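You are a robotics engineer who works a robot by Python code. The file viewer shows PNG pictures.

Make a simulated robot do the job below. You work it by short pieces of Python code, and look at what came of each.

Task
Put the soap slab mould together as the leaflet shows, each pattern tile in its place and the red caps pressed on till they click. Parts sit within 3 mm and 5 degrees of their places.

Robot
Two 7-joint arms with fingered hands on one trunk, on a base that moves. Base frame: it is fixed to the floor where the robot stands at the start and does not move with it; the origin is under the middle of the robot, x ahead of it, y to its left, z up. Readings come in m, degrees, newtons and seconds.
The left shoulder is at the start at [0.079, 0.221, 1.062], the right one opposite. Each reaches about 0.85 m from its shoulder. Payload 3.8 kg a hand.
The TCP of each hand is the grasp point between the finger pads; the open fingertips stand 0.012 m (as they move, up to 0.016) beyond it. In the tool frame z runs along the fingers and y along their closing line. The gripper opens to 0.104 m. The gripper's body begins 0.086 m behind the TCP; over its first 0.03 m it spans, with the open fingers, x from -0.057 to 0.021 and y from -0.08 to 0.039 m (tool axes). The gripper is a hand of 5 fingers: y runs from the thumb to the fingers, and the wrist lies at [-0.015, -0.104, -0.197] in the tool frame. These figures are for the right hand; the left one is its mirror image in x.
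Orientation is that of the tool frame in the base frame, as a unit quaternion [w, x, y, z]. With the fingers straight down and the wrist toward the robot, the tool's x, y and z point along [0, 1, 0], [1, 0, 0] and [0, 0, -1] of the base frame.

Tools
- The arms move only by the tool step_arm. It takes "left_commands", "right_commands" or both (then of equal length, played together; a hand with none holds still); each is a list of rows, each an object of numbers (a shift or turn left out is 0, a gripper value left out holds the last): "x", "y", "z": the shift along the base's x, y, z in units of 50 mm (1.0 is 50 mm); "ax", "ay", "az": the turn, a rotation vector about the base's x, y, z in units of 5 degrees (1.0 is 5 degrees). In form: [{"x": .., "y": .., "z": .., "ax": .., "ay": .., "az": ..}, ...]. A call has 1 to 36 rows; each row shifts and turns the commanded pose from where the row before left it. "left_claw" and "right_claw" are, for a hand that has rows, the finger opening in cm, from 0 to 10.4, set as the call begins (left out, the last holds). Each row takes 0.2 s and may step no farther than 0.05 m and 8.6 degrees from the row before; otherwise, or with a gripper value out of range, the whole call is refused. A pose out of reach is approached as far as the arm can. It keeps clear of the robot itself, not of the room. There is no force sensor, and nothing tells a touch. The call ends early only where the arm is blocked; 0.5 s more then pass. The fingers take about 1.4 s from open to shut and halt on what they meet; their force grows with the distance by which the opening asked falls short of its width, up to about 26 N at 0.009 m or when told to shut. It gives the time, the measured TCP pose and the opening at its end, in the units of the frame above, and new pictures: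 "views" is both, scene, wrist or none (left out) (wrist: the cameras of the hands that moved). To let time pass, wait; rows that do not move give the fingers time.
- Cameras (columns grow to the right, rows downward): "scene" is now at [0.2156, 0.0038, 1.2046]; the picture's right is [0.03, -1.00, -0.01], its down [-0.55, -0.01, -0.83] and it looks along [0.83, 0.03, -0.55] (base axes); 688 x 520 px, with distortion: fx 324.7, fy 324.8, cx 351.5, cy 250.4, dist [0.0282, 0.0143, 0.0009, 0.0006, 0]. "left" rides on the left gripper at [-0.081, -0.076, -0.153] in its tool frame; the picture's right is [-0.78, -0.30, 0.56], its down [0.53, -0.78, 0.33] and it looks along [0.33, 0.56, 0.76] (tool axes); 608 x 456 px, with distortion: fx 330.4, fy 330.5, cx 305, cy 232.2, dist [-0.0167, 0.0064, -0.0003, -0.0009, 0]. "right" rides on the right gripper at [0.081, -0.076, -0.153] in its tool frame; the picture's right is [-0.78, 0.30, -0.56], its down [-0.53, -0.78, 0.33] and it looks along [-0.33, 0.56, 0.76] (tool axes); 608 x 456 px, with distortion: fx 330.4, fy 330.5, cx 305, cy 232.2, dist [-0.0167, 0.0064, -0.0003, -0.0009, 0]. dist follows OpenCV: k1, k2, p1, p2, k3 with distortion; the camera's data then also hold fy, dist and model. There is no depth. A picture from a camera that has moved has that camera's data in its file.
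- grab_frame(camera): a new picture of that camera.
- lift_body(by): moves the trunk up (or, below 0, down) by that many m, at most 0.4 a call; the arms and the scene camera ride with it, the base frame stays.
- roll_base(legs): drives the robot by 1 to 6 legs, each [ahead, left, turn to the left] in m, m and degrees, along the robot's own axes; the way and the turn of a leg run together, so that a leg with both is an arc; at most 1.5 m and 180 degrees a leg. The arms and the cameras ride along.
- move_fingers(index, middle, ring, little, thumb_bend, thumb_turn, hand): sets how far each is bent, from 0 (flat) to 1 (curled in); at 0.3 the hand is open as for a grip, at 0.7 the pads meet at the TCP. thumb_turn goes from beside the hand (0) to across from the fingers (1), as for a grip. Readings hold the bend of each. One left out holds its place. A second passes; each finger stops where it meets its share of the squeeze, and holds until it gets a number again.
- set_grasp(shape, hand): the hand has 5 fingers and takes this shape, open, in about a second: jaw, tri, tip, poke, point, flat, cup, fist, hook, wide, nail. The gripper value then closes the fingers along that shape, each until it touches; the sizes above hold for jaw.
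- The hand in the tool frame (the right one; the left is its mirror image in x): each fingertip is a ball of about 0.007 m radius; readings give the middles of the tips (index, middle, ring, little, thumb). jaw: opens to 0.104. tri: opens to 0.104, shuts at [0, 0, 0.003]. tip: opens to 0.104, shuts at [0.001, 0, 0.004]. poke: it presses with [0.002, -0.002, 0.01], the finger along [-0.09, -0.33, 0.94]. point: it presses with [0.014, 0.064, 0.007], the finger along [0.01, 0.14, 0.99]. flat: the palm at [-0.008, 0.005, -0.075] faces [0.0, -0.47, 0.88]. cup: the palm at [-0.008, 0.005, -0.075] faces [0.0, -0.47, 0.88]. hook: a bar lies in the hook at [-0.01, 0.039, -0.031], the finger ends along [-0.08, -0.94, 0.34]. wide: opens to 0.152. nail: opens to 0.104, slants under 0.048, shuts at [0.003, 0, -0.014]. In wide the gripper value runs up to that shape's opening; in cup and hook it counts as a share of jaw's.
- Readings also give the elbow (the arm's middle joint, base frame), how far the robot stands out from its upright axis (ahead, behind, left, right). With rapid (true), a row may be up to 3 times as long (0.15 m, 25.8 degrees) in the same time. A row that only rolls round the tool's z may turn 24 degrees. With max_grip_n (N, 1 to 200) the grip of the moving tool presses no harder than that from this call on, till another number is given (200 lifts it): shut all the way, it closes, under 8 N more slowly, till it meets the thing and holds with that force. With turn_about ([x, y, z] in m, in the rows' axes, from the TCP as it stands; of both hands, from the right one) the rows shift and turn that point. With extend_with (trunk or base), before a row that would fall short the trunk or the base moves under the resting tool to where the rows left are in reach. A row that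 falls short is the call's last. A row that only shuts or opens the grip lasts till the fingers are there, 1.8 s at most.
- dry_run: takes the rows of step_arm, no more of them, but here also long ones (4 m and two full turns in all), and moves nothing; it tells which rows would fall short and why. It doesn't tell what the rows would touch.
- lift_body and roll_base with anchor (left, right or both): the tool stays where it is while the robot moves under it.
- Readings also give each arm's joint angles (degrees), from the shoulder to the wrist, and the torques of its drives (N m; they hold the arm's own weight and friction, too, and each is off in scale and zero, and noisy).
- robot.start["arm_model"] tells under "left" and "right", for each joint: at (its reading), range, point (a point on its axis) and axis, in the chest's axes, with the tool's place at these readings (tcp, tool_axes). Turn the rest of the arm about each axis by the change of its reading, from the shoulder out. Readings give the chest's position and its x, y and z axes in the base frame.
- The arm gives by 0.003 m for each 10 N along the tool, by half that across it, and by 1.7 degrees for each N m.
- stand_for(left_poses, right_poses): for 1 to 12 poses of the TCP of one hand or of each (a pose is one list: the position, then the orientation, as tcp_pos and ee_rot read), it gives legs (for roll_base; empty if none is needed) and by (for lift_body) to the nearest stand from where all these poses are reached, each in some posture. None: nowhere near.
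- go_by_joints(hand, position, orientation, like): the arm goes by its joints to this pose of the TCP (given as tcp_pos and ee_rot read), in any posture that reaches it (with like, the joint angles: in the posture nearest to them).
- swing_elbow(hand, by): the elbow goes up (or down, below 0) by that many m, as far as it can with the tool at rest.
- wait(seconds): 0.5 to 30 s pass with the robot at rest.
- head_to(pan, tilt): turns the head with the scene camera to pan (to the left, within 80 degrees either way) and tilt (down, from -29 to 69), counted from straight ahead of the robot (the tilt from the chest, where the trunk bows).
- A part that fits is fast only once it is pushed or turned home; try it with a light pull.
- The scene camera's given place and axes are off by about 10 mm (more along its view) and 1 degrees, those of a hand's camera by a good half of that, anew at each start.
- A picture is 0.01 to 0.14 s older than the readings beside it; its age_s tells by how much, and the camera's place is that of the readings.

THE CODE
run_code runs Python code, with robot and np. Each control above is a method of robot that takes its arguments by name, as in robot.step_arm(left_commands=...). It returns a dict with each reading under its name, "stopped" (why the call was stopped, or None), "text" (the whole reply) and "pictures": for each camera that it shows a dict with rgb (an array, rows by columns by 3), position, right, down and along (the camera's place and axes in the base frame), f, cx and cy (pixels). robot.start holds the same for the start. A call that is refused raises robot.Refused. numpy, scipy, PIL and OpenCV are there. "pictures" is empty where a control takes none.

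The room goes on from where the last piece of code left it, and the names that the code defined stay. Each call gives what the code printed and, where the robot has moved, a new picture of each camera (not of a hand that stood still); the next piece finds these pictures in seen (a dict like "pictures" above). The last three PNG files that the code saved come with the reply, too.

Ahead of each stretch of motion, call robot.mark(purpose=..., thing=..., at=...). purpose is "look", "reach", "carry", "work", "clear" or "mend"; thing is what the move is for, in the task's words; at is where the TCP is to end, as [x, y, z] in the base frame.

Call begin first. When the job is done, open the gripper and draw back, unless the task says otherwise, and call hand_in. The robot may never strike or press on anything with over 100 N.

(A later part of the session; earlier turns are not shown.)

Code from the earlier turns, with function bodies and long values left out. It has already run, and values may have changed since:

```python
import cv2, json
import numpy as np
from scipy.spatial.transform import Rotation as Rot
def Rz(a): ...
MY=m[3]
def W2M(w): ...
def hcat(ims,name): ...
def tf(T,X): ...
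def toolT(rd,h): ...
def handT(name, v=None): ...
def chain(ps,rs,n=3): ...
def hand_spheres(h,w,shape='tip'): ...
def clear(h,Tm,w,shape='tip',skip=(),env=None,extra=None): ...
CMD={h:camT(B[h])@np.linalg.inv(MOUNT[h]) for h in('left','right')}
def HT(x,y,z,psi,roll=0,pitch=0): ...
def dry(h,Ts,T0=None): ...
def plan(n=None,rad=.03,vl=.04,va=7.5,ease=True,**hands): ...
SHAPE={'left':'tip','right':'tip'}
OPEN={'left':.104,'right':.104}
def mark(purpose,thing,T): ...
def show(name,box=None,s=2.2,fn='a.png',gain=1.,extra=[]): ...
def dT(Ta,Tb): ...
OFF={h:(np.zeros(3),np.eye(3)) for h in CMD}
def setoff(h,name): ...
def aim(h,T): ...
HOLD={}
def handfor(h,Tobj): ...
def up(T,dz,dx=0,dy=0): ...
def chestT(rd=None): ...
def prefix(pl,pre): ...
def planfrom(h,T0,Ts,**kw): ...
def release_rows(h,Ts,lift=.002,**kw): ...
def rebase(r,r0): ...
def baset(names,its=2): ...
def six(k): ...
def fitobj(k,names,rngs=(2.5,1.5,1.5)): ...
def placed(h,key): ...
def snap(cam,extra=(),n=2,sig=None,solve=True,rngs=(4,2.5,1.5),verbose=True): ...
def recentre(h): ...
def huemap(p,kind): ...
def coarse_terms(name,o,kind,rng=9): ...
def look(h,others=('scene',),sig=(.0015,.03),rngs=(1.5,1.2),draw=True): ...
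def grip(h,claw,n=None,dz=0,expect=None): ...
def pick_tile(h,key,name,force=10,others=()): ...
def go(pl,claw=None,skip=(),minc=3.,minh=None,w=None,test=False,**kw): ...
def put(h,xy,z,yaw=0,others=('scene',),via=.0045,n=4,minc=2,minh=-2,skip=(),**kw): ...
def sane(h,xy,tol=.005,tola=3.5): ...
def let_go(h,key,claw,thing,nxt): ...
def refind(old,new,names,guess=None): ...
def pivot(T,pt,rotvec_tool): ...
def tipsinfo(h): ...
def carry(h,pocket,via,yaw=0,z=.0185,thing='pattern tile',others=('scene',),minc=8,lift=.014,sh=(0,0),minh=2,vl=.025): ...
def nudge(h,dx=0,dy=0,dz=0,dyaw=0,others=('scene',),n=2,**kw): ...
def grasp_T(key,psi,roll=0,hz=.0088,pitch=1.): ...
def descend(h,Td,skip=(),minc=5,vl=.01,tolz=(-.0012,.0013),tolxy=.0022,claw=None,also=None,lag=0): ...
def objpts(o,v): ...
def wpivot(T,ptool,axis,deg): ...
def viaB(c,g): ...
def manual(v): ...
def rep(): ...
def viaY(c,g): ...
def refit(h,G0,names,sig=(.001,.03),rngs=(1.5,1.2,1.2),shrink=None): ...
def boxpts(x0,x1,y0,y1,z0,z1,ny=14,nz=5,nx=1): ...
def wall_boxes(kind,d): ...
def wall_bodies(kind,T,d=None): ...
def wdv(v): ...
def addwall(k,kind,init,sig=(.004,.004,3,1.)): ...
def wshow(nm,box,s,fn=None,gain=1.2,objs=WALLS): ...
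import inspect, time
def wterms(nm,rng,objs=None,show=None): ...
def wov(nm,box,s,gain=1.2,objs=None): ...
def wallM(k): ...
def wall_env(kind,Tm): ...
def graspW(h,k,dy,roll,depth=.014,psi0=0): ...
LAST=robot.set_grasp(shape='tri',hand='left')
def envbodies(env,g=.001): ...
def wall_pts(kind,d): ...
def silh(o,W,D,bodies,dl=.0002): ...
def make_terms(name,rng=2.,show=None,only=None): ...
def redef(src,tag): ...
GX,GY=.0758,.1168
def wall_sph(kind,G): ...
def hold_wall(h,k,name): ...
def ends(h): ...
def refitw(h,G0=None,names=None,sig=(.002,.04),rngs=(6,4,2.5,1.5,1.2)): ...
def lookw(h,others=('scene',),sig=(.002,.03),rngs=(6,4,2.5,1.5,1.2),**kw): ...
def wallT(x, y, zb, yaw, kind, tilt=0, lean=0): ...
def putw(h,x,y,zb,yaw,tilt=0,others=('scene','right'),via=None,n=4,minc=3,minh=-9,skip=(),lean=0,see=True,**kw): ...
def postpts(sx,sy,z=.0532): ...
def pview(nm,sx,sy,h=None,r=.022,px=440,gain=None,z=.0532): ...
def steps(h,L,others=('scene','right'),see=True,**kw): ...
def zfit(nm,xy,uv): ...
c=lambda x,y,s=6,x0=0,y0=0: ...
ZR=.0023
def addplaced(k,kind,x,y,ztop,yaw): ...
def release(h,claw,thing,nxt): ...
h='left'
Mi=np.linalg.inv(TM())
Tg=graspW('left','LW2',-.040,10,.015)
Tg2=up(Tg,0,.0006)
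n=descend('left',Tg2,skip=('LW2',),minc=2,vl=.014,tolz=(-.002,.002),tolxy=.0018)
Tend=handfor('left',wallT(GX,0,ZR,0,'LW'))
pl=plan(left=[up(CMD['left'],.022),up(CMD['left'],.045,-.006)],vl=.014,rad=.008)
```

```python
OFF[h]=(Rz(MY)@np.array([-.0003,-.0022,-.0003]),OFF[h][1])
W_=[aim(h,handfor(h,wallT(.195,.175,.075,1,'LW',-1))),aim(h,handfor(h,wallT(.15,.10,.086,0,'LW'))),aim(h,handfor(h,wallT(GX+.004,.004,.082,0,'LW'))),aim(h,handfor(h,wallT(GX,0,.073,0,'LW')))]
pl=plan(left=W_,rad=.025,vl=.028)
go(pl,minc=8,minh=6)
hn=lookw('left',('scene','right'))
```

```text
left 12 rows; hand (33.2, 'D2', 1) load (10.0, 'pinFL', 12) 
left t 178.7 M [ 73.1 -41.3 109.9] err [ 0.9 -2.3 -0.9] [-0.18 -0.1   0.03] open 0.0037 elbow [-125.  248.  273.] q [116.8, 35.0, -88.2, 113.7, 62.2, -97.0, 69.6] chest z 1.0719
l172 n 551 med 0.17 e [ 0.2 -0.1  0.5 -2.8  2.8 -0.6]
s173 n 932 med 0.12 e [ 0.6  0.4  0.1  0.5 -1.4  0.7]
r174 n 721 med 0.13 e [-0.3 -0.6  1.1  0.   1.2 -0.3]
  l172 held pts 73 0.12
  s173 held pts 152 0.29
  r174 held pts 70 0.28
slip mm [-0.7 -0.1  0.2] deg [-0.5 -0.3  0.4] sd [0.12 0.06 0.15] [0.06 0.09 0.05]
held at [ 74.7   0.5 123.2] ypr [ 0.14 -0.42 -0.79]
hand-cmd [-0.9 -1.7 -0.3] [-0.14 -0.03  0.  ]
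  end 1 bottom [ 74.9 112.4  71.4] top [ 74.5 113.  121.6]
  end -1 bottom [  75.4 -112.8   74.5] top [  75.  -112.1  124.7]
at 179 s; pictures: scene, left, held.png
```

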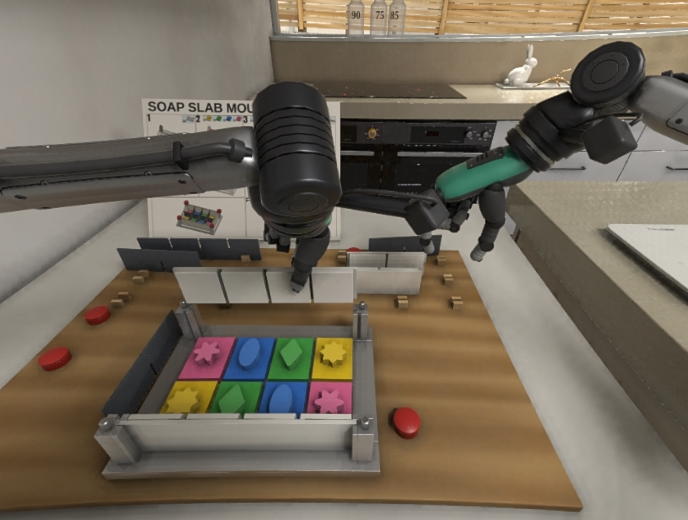

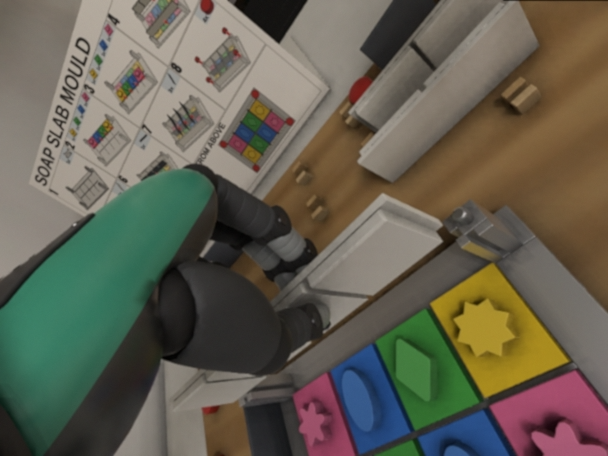

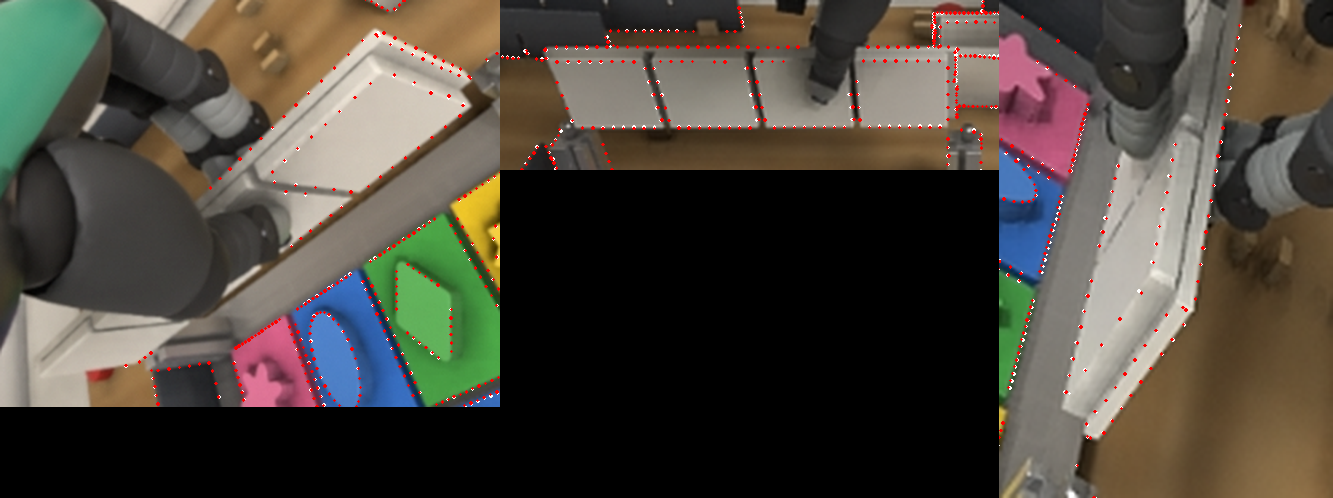

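```python
HPOLY=np.array([(0,245),(75,220),(130,176),(190,163),(217,167),(248,187),(293,212),(318,243),(321,264),(280,297),(305,300),(331,302),(333,327),(295,355),(283,373),(255,380),(168,365),(153,402),(118,456),(0,456)])
def polymask(cam):
    m=np.zeros((456,608),'u1');P=HPOLY.copy()
    if cam=='right': P[:,0]=610-P[:,0];P[P[:,0]>=608,0]=607
    cv2.fillPoly(m,[P.astype('i4')],1);return cv2.dilate(m,np.ones((5,5),'u1'))>0
PM={c:polymask(c) for c in('left','right')}
def robot_spheres(rd,cam):
    o=[]
    for h in('left','right'):
        T=toolT(rd,h);s=hand_spheres(h,max(0,rd[h+'_opening']),SHAPE[h]); wr=tf(T,s[-1,:3])
        if h==cam and rd[h+'_opening']<.012 and SHAPE[h]=='tri': continue
        if h==cam: s=s[:-2]
        o.append(np.c_[tf(T,s[:,:3]),s[:,3]])
        if h!=cam: o.append(np.array(chain([wr,rd[h+'_elbow']],[.05,.06],8)))
    return np.concatenate(o)
src=inspect.getsource(make_terms).replace("        if e.get('sph') is not None: ok&=~sph_hidden(p['position'],W,e['sph'])\n","""        if e.get('sph') is not None: ok&=~sph_hidden(p['position'],W,e['sph'])
        if e['cam']!='scene' and e.get('rd') is not None and e.get('pm'):
            ui=np.clip(np.nan_to_num(uv).round().astype(int),0,[607,455]);ok&=~PM[e['cam']][ui[:,1],ui[:,0]]
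""");redef(src,'mt')
redef(inspect.getsource(snap).replace("PICS[name]['sph']=robot_spheres(LAST,cam)","PICS[name]['sph']=robot_spheres(LAST,cam);PICS[name]['pm']=cam!='scene' and LAST[cam+'_opening']<.012 and SHAPE[cam]=='tri'"),'snap')
hn=lookw('left',('scene','right'),rngs=(3,1.5,1.2))
OH={'left':[],'right':[]}
def meanoff(h,w=.5,prior=None):
    OH[h].append((OFF[h][0].copy(),Rot.from_matrix(OFF[h][1]).as_rotvec()))
    a=np.mean([o[0] for o in OH[h][-4:]],0);b=np.mean([o[1] for o in OH[h][-4:]],0)
    if prior is not None and len(OH[h])<2: a=Rz(MY)@np.array(prior)/1e3
    OFF[h]=(w*OFF[h][0]+(1-w)*a,Rot.from_rotvec(w*OH[h][-1][1]+(1-w)*b).as_matrix());print('aim off',(OFF[h][0]@Rz(MY)*1000).round(1))
```

```text
l175 n 551 med 0.16 e [ 0.2 -0.1  0.5 -2.8  2.8 -0.6]
s176 n 929 med 0.12 e [ 0.6  0.3  0.1  0.4 -1.4  0.6]
r177 n 721 med 0.13 e [-0.3 -0.6  1.1  0.   1.2 -0.3]
  l175 held pts 96 0.11
  s176 held pts 153 0.28
  r177 held pts 70 0.25
slip mm [-0.1  0.   0.1] deg [ 0. -0.  0.] sd [0.08 0.06 0.11] [0.05 0.08 0.03]
held at [ 74.7   0.5 123.2] ypr [ 0.14 -0.46 -0.78]
hand-cmd [-0.9 -1.7 -0.3] [-0.14 -0.03  0.  ]
  end 1 bottom [ 74.8 112.4  71.5] top [ 74.4 113.1 121.7]
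  end -1 bottom [  75.4 -112.8   74.6] top [  75.  -112.1  124.8]
at 179 s; pictures: held.png
```

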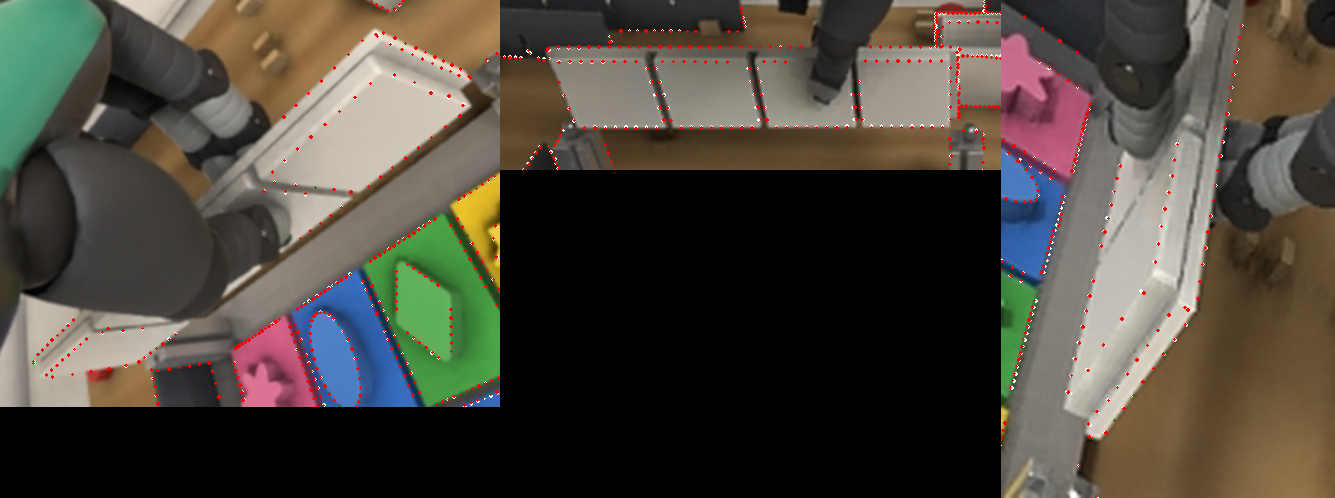

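```python
OH['left']=[];meanoff('left',prior=(0,-1.8,0))
hn=putw('left',GX,0,.0565,0,via=.006,n=5)
ns=HOLD['left']['names'];hcat([pview(ns[0],1,-1,'left'),pview(ns[2],1,-1,'left'),pview(ns[0],1,1,'left'),pview(ns[1],1,1,'left')],'a.png')
```

```text
aim off [-0.4 -1.8 -0.1]
left 5 rows; hand (66.0, 'postFR2', 5) load (1.8, 'pinFL', 4) 
left t 180.0 M [ 73.1 -43.   94.1] err [ 0.4 -3.8  0.5] [-0.32 -0.18  0.05] open 0.0039 elbow [-119.  243.  267.] q [115.2, 34.4, -89.5, 113.5, 60.4, -96.3, 70.2] chest z 1.0719
l178 n 515 med 0.18 e [-0.9 -0.4  0.6 -0.8  1.   0. ]
s179 n 869 med 0.12 e [ 0.5 -0.1  0.1 -0.5 -1.1  0.3]
r180 n 696 med 0.13 e [-0.2 -0.5  1.   0.2  1.2 -0.4]
  l178 held pts 90 0.15
  s179 held pts 142 0.36
  r180 held pts 68 0.22
slip mm [ 0.6 -0.3 -0.3] deg [-0.2  0.3 -0.8] sd [0.08 0.06 0.12] [0.06 0.08 0.03]
held at [ 77.3  -1.3 105.7] ypr [-0.68  0.18 -0.33]
hand-cmd [ 0.6 -2.8 -0.8] [-0.29 -0.1   0.16]
  end 1 bottom [ 78.5 111.   54.9] top [ 78.6 111.3 105.1]
  end -1 bottom [  75.8 -114.2   56.2] top [  75.9 -113.9  106.3]
at 180 s; pictures: scene, left, held.png, a.png
```

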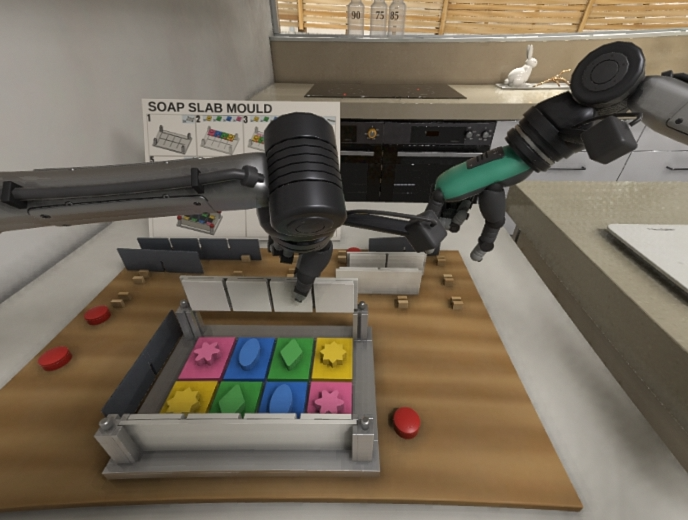

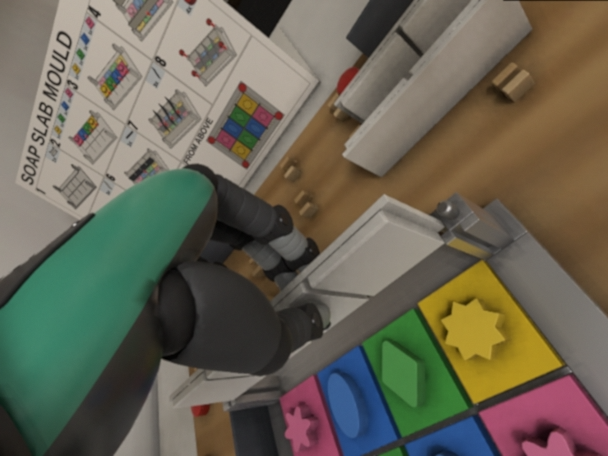

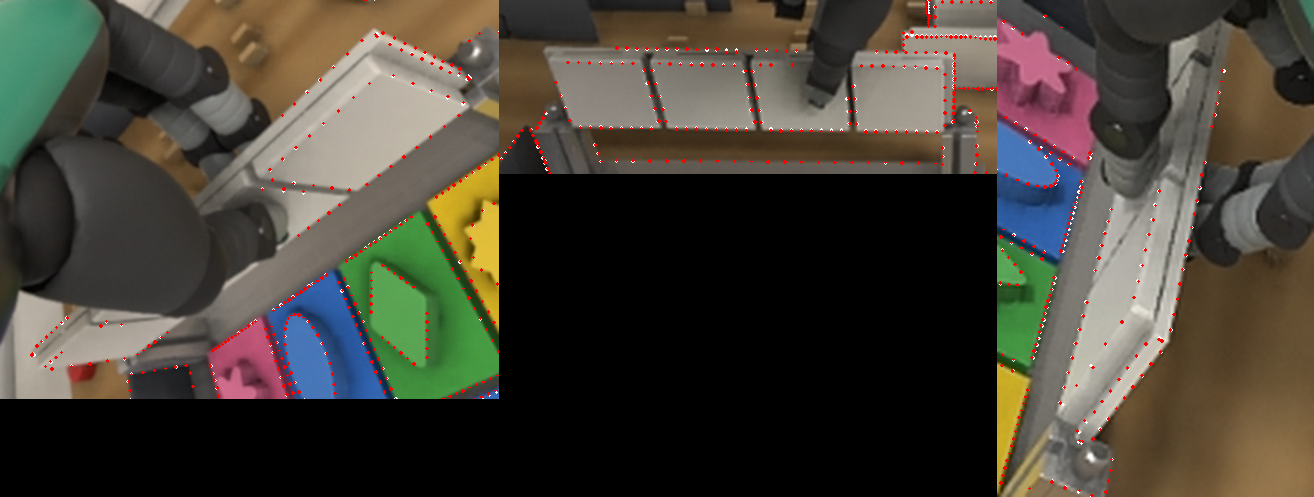

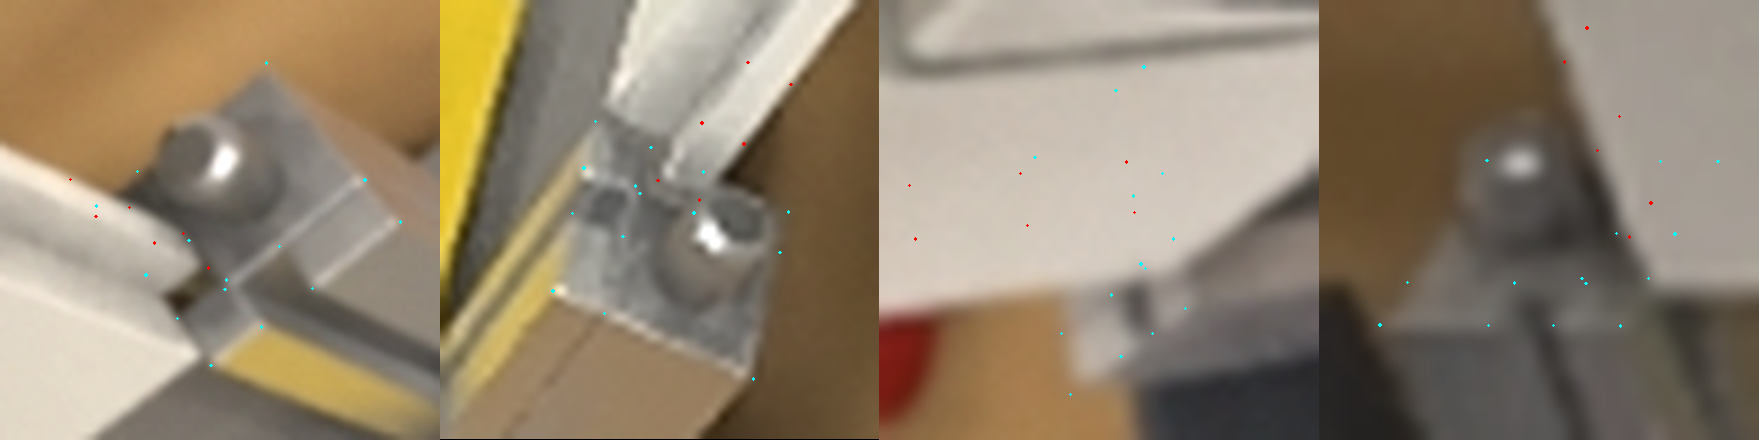

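```python
hn=steps('left',[(-.5,.6,0,.35,.15),(-.4,.6,-.3,.3,.1)],rngs=(3,1.5,1.2))
```

```text
left t 180.6 M [ 72.4 -39.9  93.3] err [ 0.2 -1.6  0.2] [ 0.15 -0.14  0.06] open 0.0039 elbow [-118.  243.  264.] q [115.4, 34.1, -89.7, 113.4, 60.5, -97.2, 70.4] chest z 1.0719
l181 n 518 med 0.16 e [-0.7  0.6 -0.2  0.2  2.7 -2.1]
s182 n 870 med 0.12 e [ 0.7 -0.1  0.2 -0.5 -1.4  0.4]
r183 n 702 med 0.13 e [-0.3 -0.6  1.   0.1  1.2 -0.3]
  l181 held pts 93 0.17
  s182 held pts 134 0.37
  r183 held pts 68 0.29
slip mm [-0.  -0.   0.2] deg [0.1 0.  0. ] sd [0.08 0.06 0.12] [0.06 0.08 0.03]
held at [ 75.8  -0.1 106.8] ypr [-0.16  0.19  0.44]
hand-cmd [-0.1 -2.5  0.1] [ 0.14 -0.1   0.02]
  end 1 bottom [ 75.9 112.8  57.4] top [ 76.1 112.5 107.6]
  end -1 bottom [  75.3 -112.3   55.7] top [  75.5 -112.7  105.9]
at 181 s; pictures: scene, held.png
```

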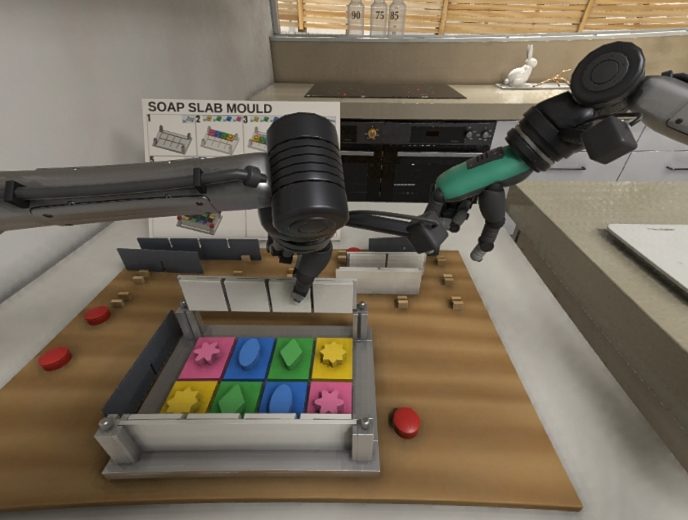

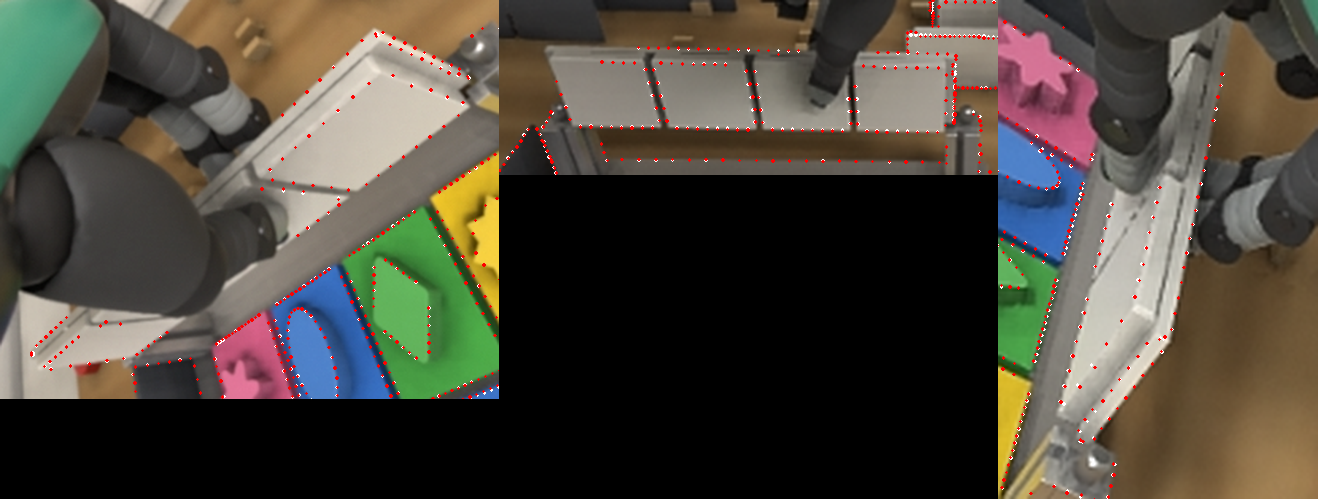

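```python
hn=steps('left',[(.2,0,-1.5),(0,0,-1.5),(0,0,-1.5),(0,0,-1.5),(0,0,-1)],rngs=(4,2.5,1.5,1.2))
```

```text
left t 181.9 M [ 73.  -41.6  86.2] err [ 0.6 -3.3  0.1] [ 0.15 -0.12 -0.09] open 0.0039 elbow [-118.  239.  266.] q [114.7, 34.0, -90.2, 113.6, 59.6, -96.8, 70.9] chest z 1.0719
l184 n 502 med 0.16 e [-1.   0.3  0.8 -2.4  1.5 -1.4]
s185 n 857 med 0.12 e [ 0.6 -0.1  0.1 -0.5 -1.4  0.3]
r186 n 693 med 0.13 e [-0.3 -0.5  1.1  0.3  1.2 -0.4]
  l184 held pts 90 0.18
  s185 held pts 133 0.36
  r186 held pts 65 0.25
slip mm [ 0.1  0.  -0.4] deg [-0.2  0.1  0. ] sd [0.09 0.07 0.13] [0.06 0.09 0.04]
held at [75.9 -0.9 99. ] ypr [-0.15  0.24  0.23]
hand-cmd [-0.3 -3.3 -0.3] [ 0.14 -0.1   0.01]
  end 1 bottom [ 76.  111.9  49.2] top [ 76.2 111.7  99.4]
  end -1 bottom [  75.4 -113.3   48.3] top [  75.6 -113.5   98.5]
at 182 s; pictures: scene, left, held.png
```

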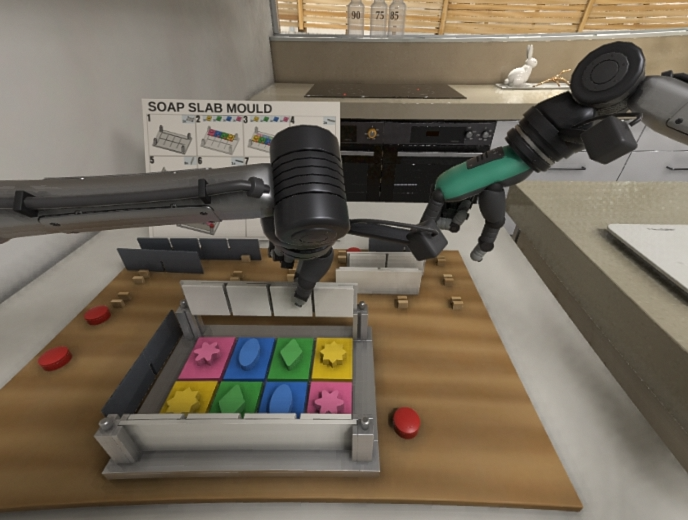

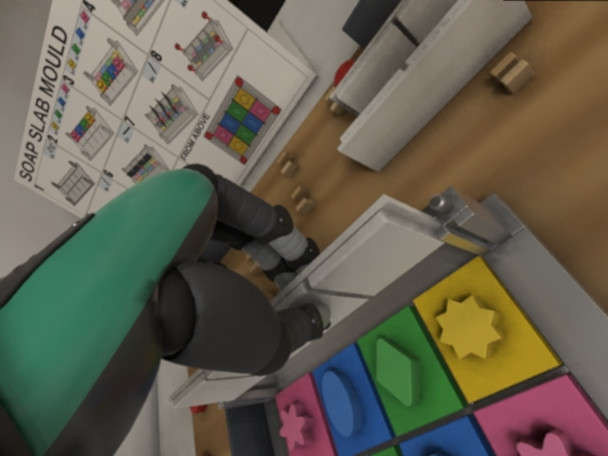

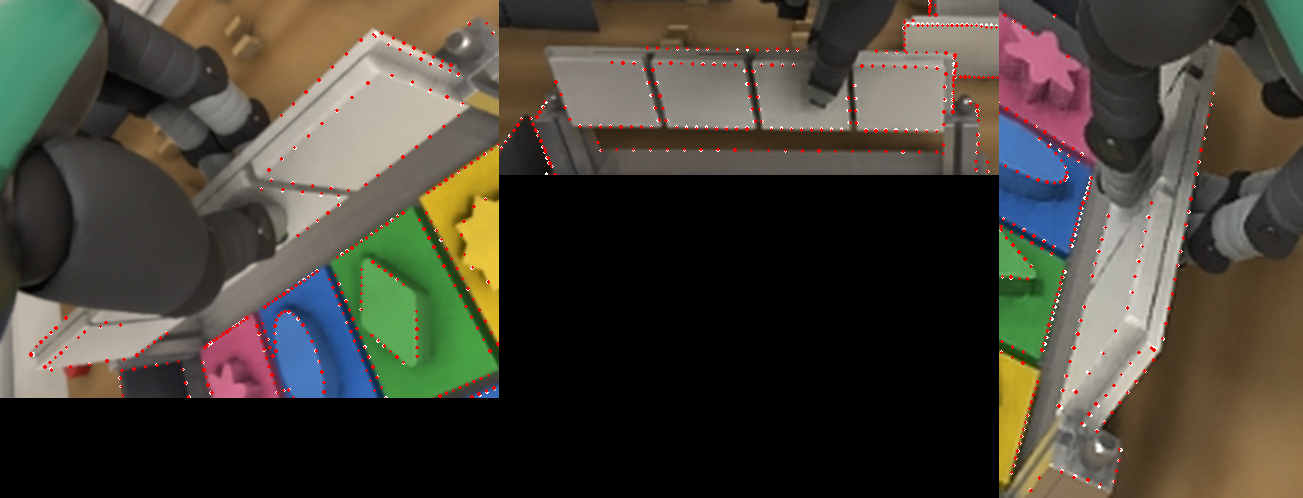

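```python
hn=steps('left',[(0,.4,-3),(0,.3,-6),(0,0,-8),(0,0,-8),(0,0,-8),(0,0,-6),(0,0,-4),(0,0,-3),(0,0,-1.5)],sig=(.001,.015),rngs=(2.5,1.5,1.2))
```

```text
left t 184.2 M [ 71.  -41.5  39.9] err [-1.4 -4.   1.3] [ 0.15 -0.12 -0.09] open 0.0037 elbow [-116.  246.  246.] q [111.6, 34.4, -94.4, 115.1, 55.1, -93.7, 74.3] chest z 1.0695
l187 n 349 med 0.2 e [ 0.3  0.   0.5 -3.6  3.  -0.5]
s188 n 709 med 0.12 e [ 0.1 -0.3  0.  -0.7 -0.3 -0.1]
r189 n 444 med 0.12 e [-0.2 -0.1  1.3  1.4  0.7  0.5]
  l187 held pts 65 0.15
  s188 held pts 42 0.25
  r189 held pts 42 0.27
slip mm [-0.   0.3  0.8] deg [ 0.6 -1.2  0.3] sd [0.09 0.1  0.14] [0.07 0.12 0.04]
held at [75.7  0.1 53.6] ypr [ 0.13 -0.87  0.77]
hand-cmd [-0.6 -3.3  1. ] [ 0.13 -0.05  0.01]
  end 1 bottom [ 76.1 113.4   4.9] top [ 75.4 112.7  55.1]
  end -1 bottom [  76.7 -111.8    1.9] top [  75.9 -112.5   52.1]
at 184 s; pictures: scene, left, held.png
```

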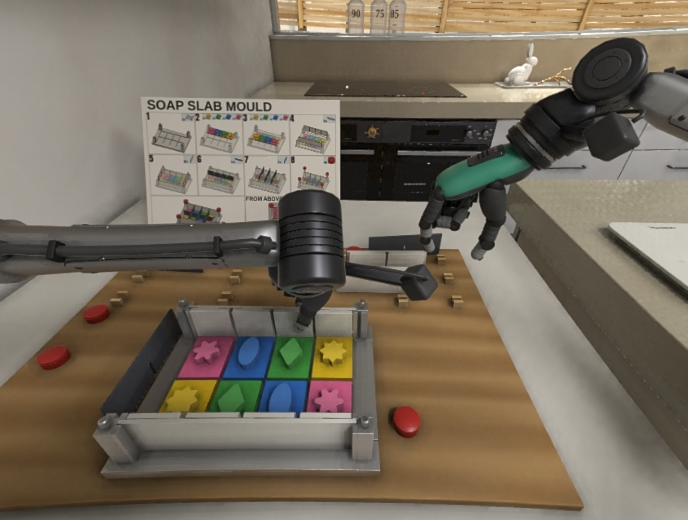

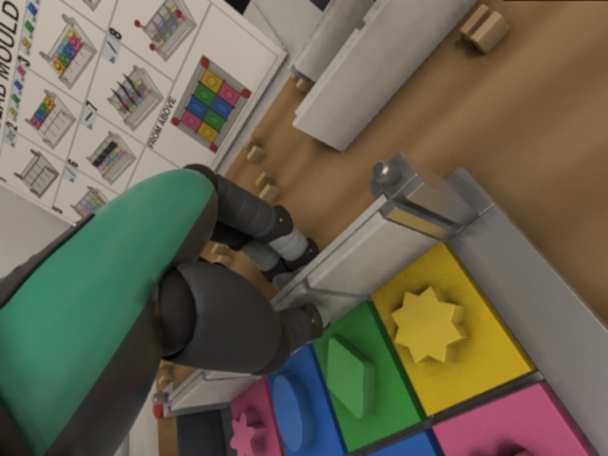

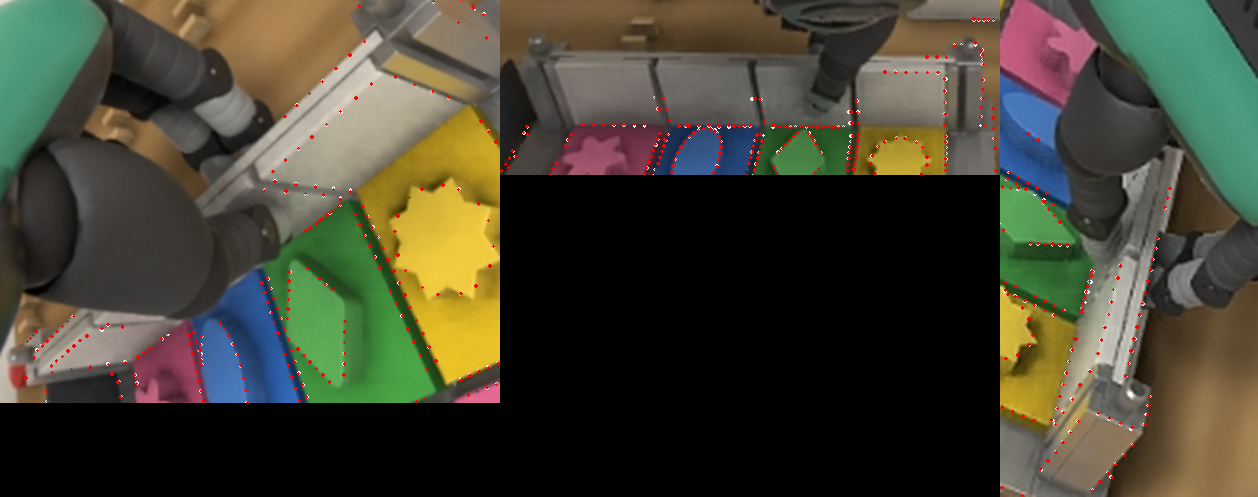

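```python
Tpark=HT(.12,.25,.12,-30,0)
release('left',2.6,'second long wall',Tpark)
addplaced('LW2p','LW',GX,0,.0526,0)
ns=[snap(c) for c in('left','scene','right')];fitobj('LW2p',ns)
hcat([show(ns[0],(140,140,560,456),2,None,1.4),show(ns[1],(165,285,385,355),4,None,1.3)],'a.png')
Tg=graspW('right','SW1',.008,-5,.014);print(W2M(Tg[:3,3]),clear('right',Mi@Tg,.024,'tri',skip=('SW1',)))
print(dry('right',[up(Tg,.045),Tg,up(Tg,.09),HT(.09,-.13,.115,45,-5),HT(0,-.1135,.11,90,-5),HT(0,-.1135,.036,90,-5)]))
```

```text
left t 185.7 M [ 70.2 -39.8  39.6] err [-2.2 -2.3  1. ] [ 0.15 -0.12 -0.09] open 0.0256 elbow [-116.  246.  246.] q [111.6, 34.5, -94.5, 115.1, 55.1, -93.8, 74.3] chest z 1.0695
tips [-0.0096  0.0197  0.0038] [0.008  0.0204 0.004 ] [ 0.0249 -0.007  -0.0562] [ 0.0001 -0.0214  0.0033] [0.6, 0.59, 0.95, 0.97, 0.6, 1.0]
l190 n 347 med 0.22 e [ 0.3 -0.8  1.1 -2.3  1.9 -0.9]
s191 n 740 med 0.12 e [ 0.2 -0.3 -0.  -0.8 -0.3 -0.1]
r192 n 485 med 0.12 e [-0.   0.   1.3  1.8  0.5  0.7]
LW2p [75.5  0.3 52.7] [ 0.22  0.16 -0.28] sd [0.17 0.12 0.31] [0.1  0.18 0.18] [np.float64(0.15), np.float64(0.21), np.float64(0.27)]
[ 0.1893 -0.159   0.0226] (np.float64(2.3), 'SW2')
right hand would fall short: row 5, 6 (row 5: the arm would meet the other arm; short by 0.035 m and 17.0 degrees; another posture of the arm reaches the last pose; with extend_with the robot looks for a place from which the rows are in reach)
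at 186 s; pictures: scene, left, a.png
```

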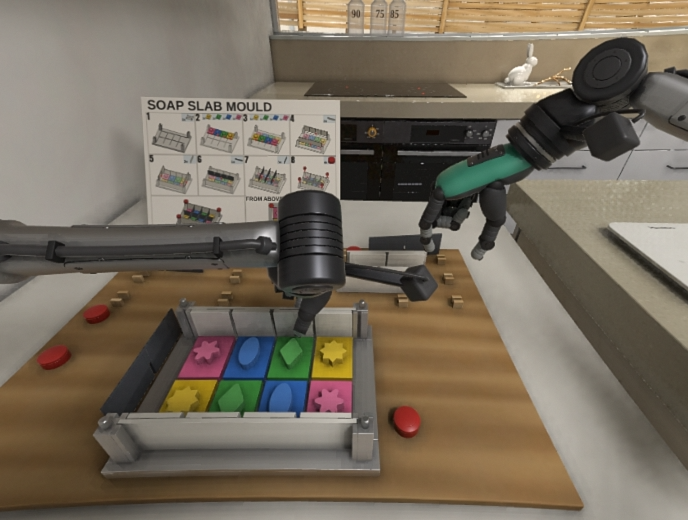

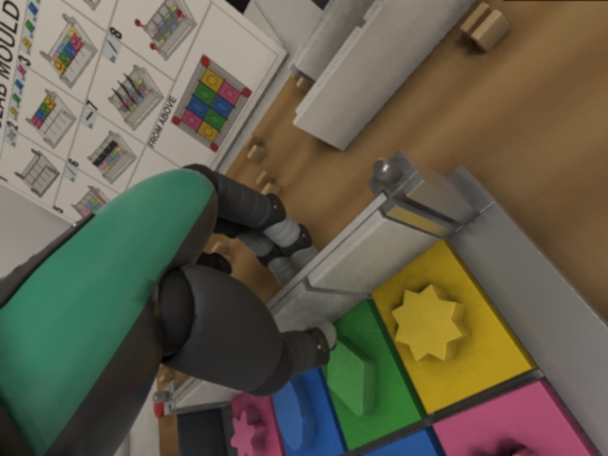

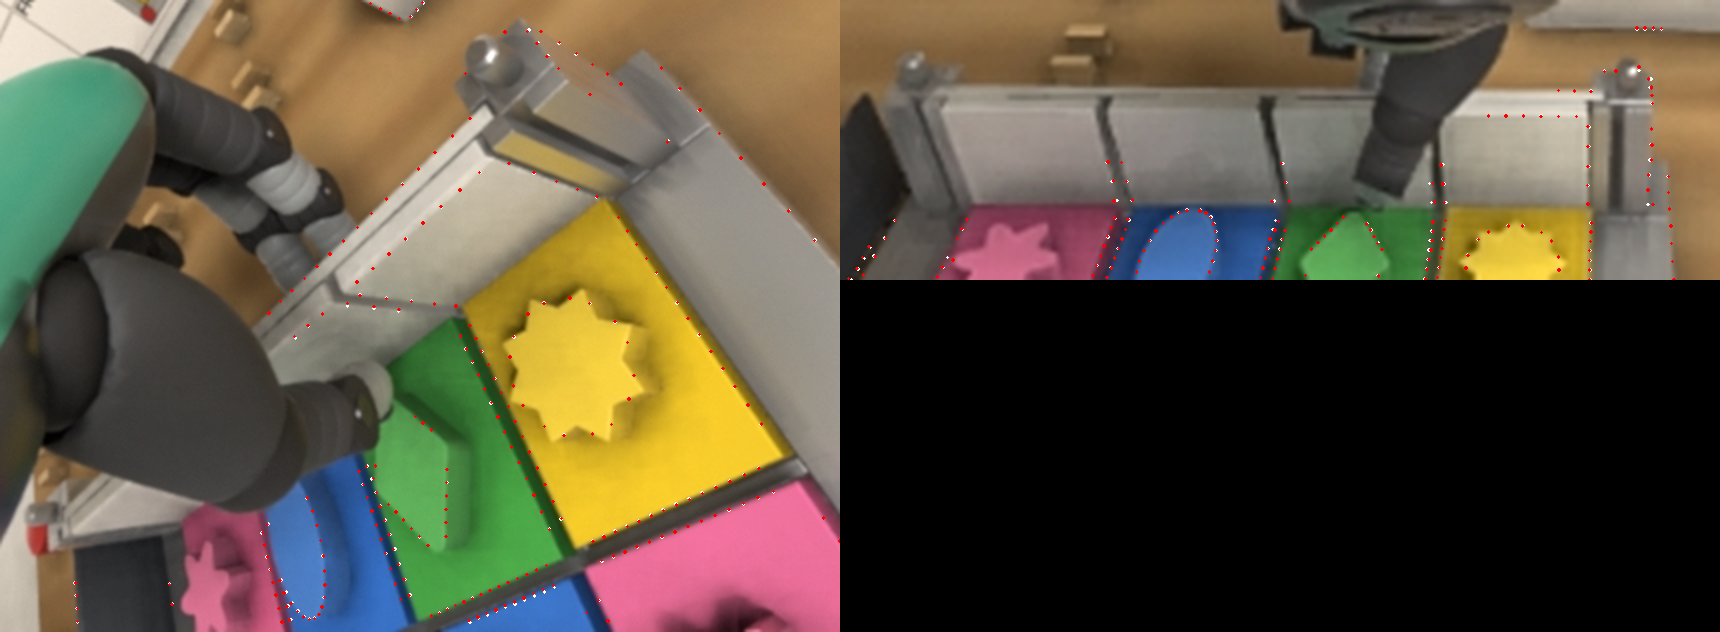

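```python
T0=CMD['left'];OFF['left']=(np.zeros(3),np.eye(3))
pl=plan(left=[up(T0,.05),HT(.09,.10,.12,-15,6),Tpark],rad=.025,vl=.045);go(pl,minc=4)
h='right';Tg=graspW('right','SW1',.008,-5,.012);print(clear('right',Mi@Tg,.020,'tri',skip=('SW1',)))
mark('reach','first short wall',Tg)
LAST=robot.set_grasp(shape='tri',hand='right');SHAPE['right']='tri';OPEN['right']=.104
OFF[h]=(Rz(MY)@np.array([0,-.0003,-.0005]),np.eye(3))
pl=plan(right=[HT(.175,-.175,.10,15,-4),aim(h,up(Tg,.040))],rad=.03,va=8.2)
go(pl,claw={'right':2.1},minc=5)
n=snap('right');print(*dT(handT(n),up(Tg,.040)));setoff('right',n)
print(np.array(LAST['right_fingertips']))
show(n,None,2,'a.png',1.1)
print(dry('right',[Tg,up(Tg,.09),HT(.09,-.13,.115,45,-5),HT(0,-.1135,.11,90,-5),HT(0,-.1135,.036,90,-5)]))
```

```text
left 10 rows; hand (6.8, 'LW2p', 1) load (99, '', 0) 
left t 188.2 M [117.9 248.  118.9] err [-2.1 -2.  -1.1] [ 0.07 -0.09 -0.11] open 0.0256 elbow [-275.  387.  229.] q [107.1, 76.6, -77.7, 93.4, 99.2, -69.0, -12.1] chest z 1.0729
(np.float64(3.8), 'SW2')
right 11 rows; hand (17.3, 'SW1', 11) load (99, '', 0) 
right t 191.7 M [ 188.4 -159.3   63.4] err [-0.9 -0.6 -1.6] [ 0.03  0.12 -0.28] open 0.0218 elbow [-110. -423.  262.] q [112.4, 22.1, -94.3, 82.7, 63.3, -76.0, 62.4] chest z 1.0765
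r193 n 166 med 0.18 e [ 0.8  0.2  1.3  1.3 -0.7 -0.2]
[-0.6  0.5 -1. ] [-0.06  0.29 -0.22]
hand-cmd [-0.6  0.2 -1.5] [-0.06  0.29 -0.22]
[[ 0.0076  0.018   0.0041]
 [-0.0088  0.0173  0.0045]
 [-0.0252 -0.0064 -0.0547]
 [-0.0367 -0.008  -0.0617]
 [ 0.0002 -0.0185  0.0034]]
every row is in reach
at 192 s; pictures: scene, right, left, a.png
```

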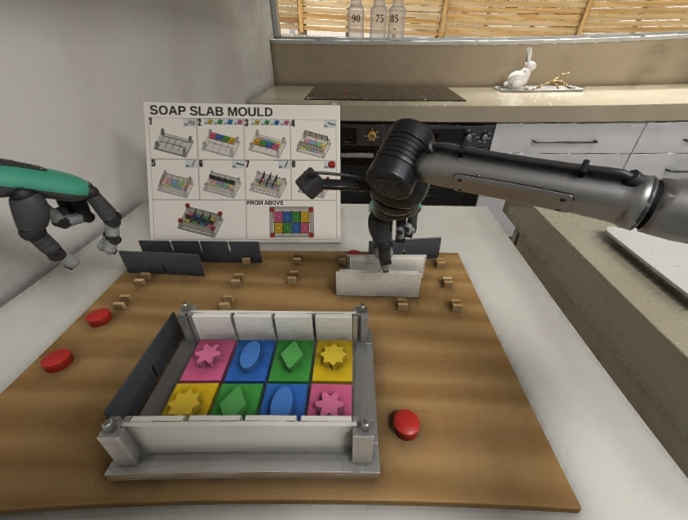

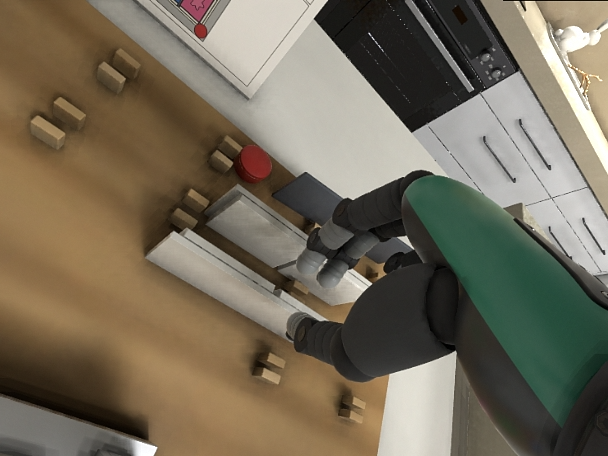

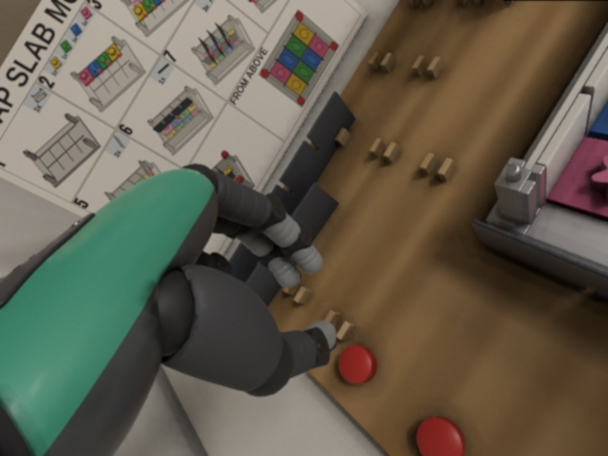

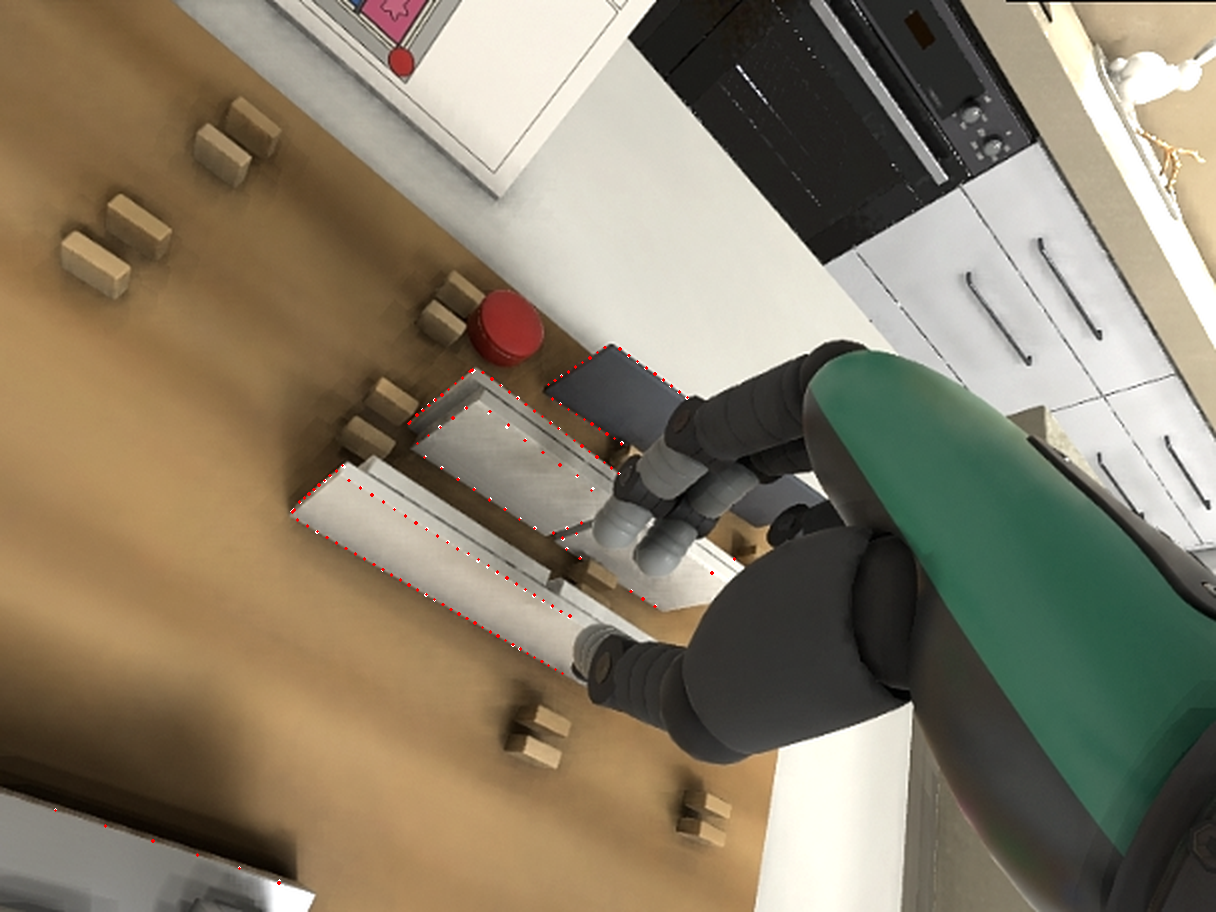

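```python
src=inspect.getsource(wall_pts).replace("o+=[segpts([x0,y0,z],[x0,y1,z],8,.1) for z in(z0+BEV*.8,z1-BEV)]+","o+=[segpts([x0,y0,z],[x0,y1,z],10,.08)*np.array([1,1,1,f,f,f]) for z,f in((z0+BEV*.4,1),(z1-BEV,1.001),(z1,.999))]+");redef(src,'wp')
src=inspect.getsource(make_terms).replace("        if wk: hid|=hidden(p['position'],W,own[o],.0001);ok&=~hid\n","""        if wk:
            hid|=hidden(p['position'],W,own[o],.0001);fl=np.round((np.linalg.norm(q[:,3:],axis=1)-1)*1000);sl=silh(p['position'],W,D,own[o])
            hid|=((fl<0)&~sl)|((fl>0)&sl);ok&=~hid
""");redef(src,'mt')
Tg=graspW('right','SW1',0,-5,.012)
OFF[h]=(Rz(MY)@np.array([-.0003,-.0001,-.001]),OFF[h][1])
rows=plan(vl=.012,right=[aim(h,up(Tg,.030)),aim(h,Tg)],rad=.008);go(rows,minc=2,skip=('SW1',))
n=snap(h);d=dT(handT(n),Tg);print('at grasp',*d)
assert np.abs(d[0]).max()<2.2
hold_wall(h,'SW1',n)
r=grip(h,0,n=12,expect=(.002,.013))
hn=lookw(h,('scene',))
```

```text
right 6 rows; hand (3.4, 'SW2', 6) load (99, '', 0) 
right t 193.3 M [ 188.3 -151.7   25.9] err [-1.4 -0.8  0.4] [-0.07 -0.15 -0.31] open 0.0217 elbow [-107. -414.  243.] q [110.8, 21.0, -97.6, 82.9, 60.9, -72.8, 65.9] chest z 1.0716
r194 n 145 med 0.23 e [ 0.2 -1.   0.9  0.7 -1.6 -1.2]
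at grasp [0.4 0.1 0.8] [ 0.02 -0.24 -0.1 ]
right t 194.4 M [ 188.5 -151.8   26. ] err [-1.2 -0.9  0.5] [-0.07 -0.15 -0.31] open 0.0073 elbow [-107. -414.  243.] q [110.8, 21.0, -97.5, 82.9, 60.9, -72.9, 65.9] chest z 1.0715
tips [0.0094 0.007  0.004 ] [-0.009   0.0106  0.0044] [-0.0252 -0.0064 -0.0547] [-0.0005 -0.0151  0.0031] [0.68, 0.68, 0.95, 0.96, 0.66, 1.0]
<redef mt 54480738>:23: RuntimeWarning: invalid value encountered in cast
  ui=np.clip(np.nan_to_num(uv).round().astype(int),0,[607,455]);ok&=~PM[e['cam']][ui[:,1],ui[:,0]]
r195 n 68 med 0.08 e [-0.1 -0.7 -0.8  1.9 -1.  -0.6]
s196 n 1027 med 0.14 e [ 0.2 -0.1 -0.2 -0.1 -0.3 -0.1]
  r195 held pts 66 0.08
  s196 held pts 83 0.19
slip mm [-0.4  0.3  0.1] deg [ 0.6 -0.9 -0.5] sd [0.21 0.09 0.32] [0.17 0.1  0.14]
held at [ 185.5 -150.6   37.8] ypr [178.86  -0.77   0.58]
hand-cmd [-0.8  0.7  0.9] [-0.01 -0.06 -0.33]
  end 1 bottom [ 183.4 -223.   -11.7] top [ 184.1 -222.5   38.5]
  end -1 bottom [186.2 -79.2 -13.1] top [186.9 -78.7  37.1]
at 194 s; pictures: scene, right, held.png
```

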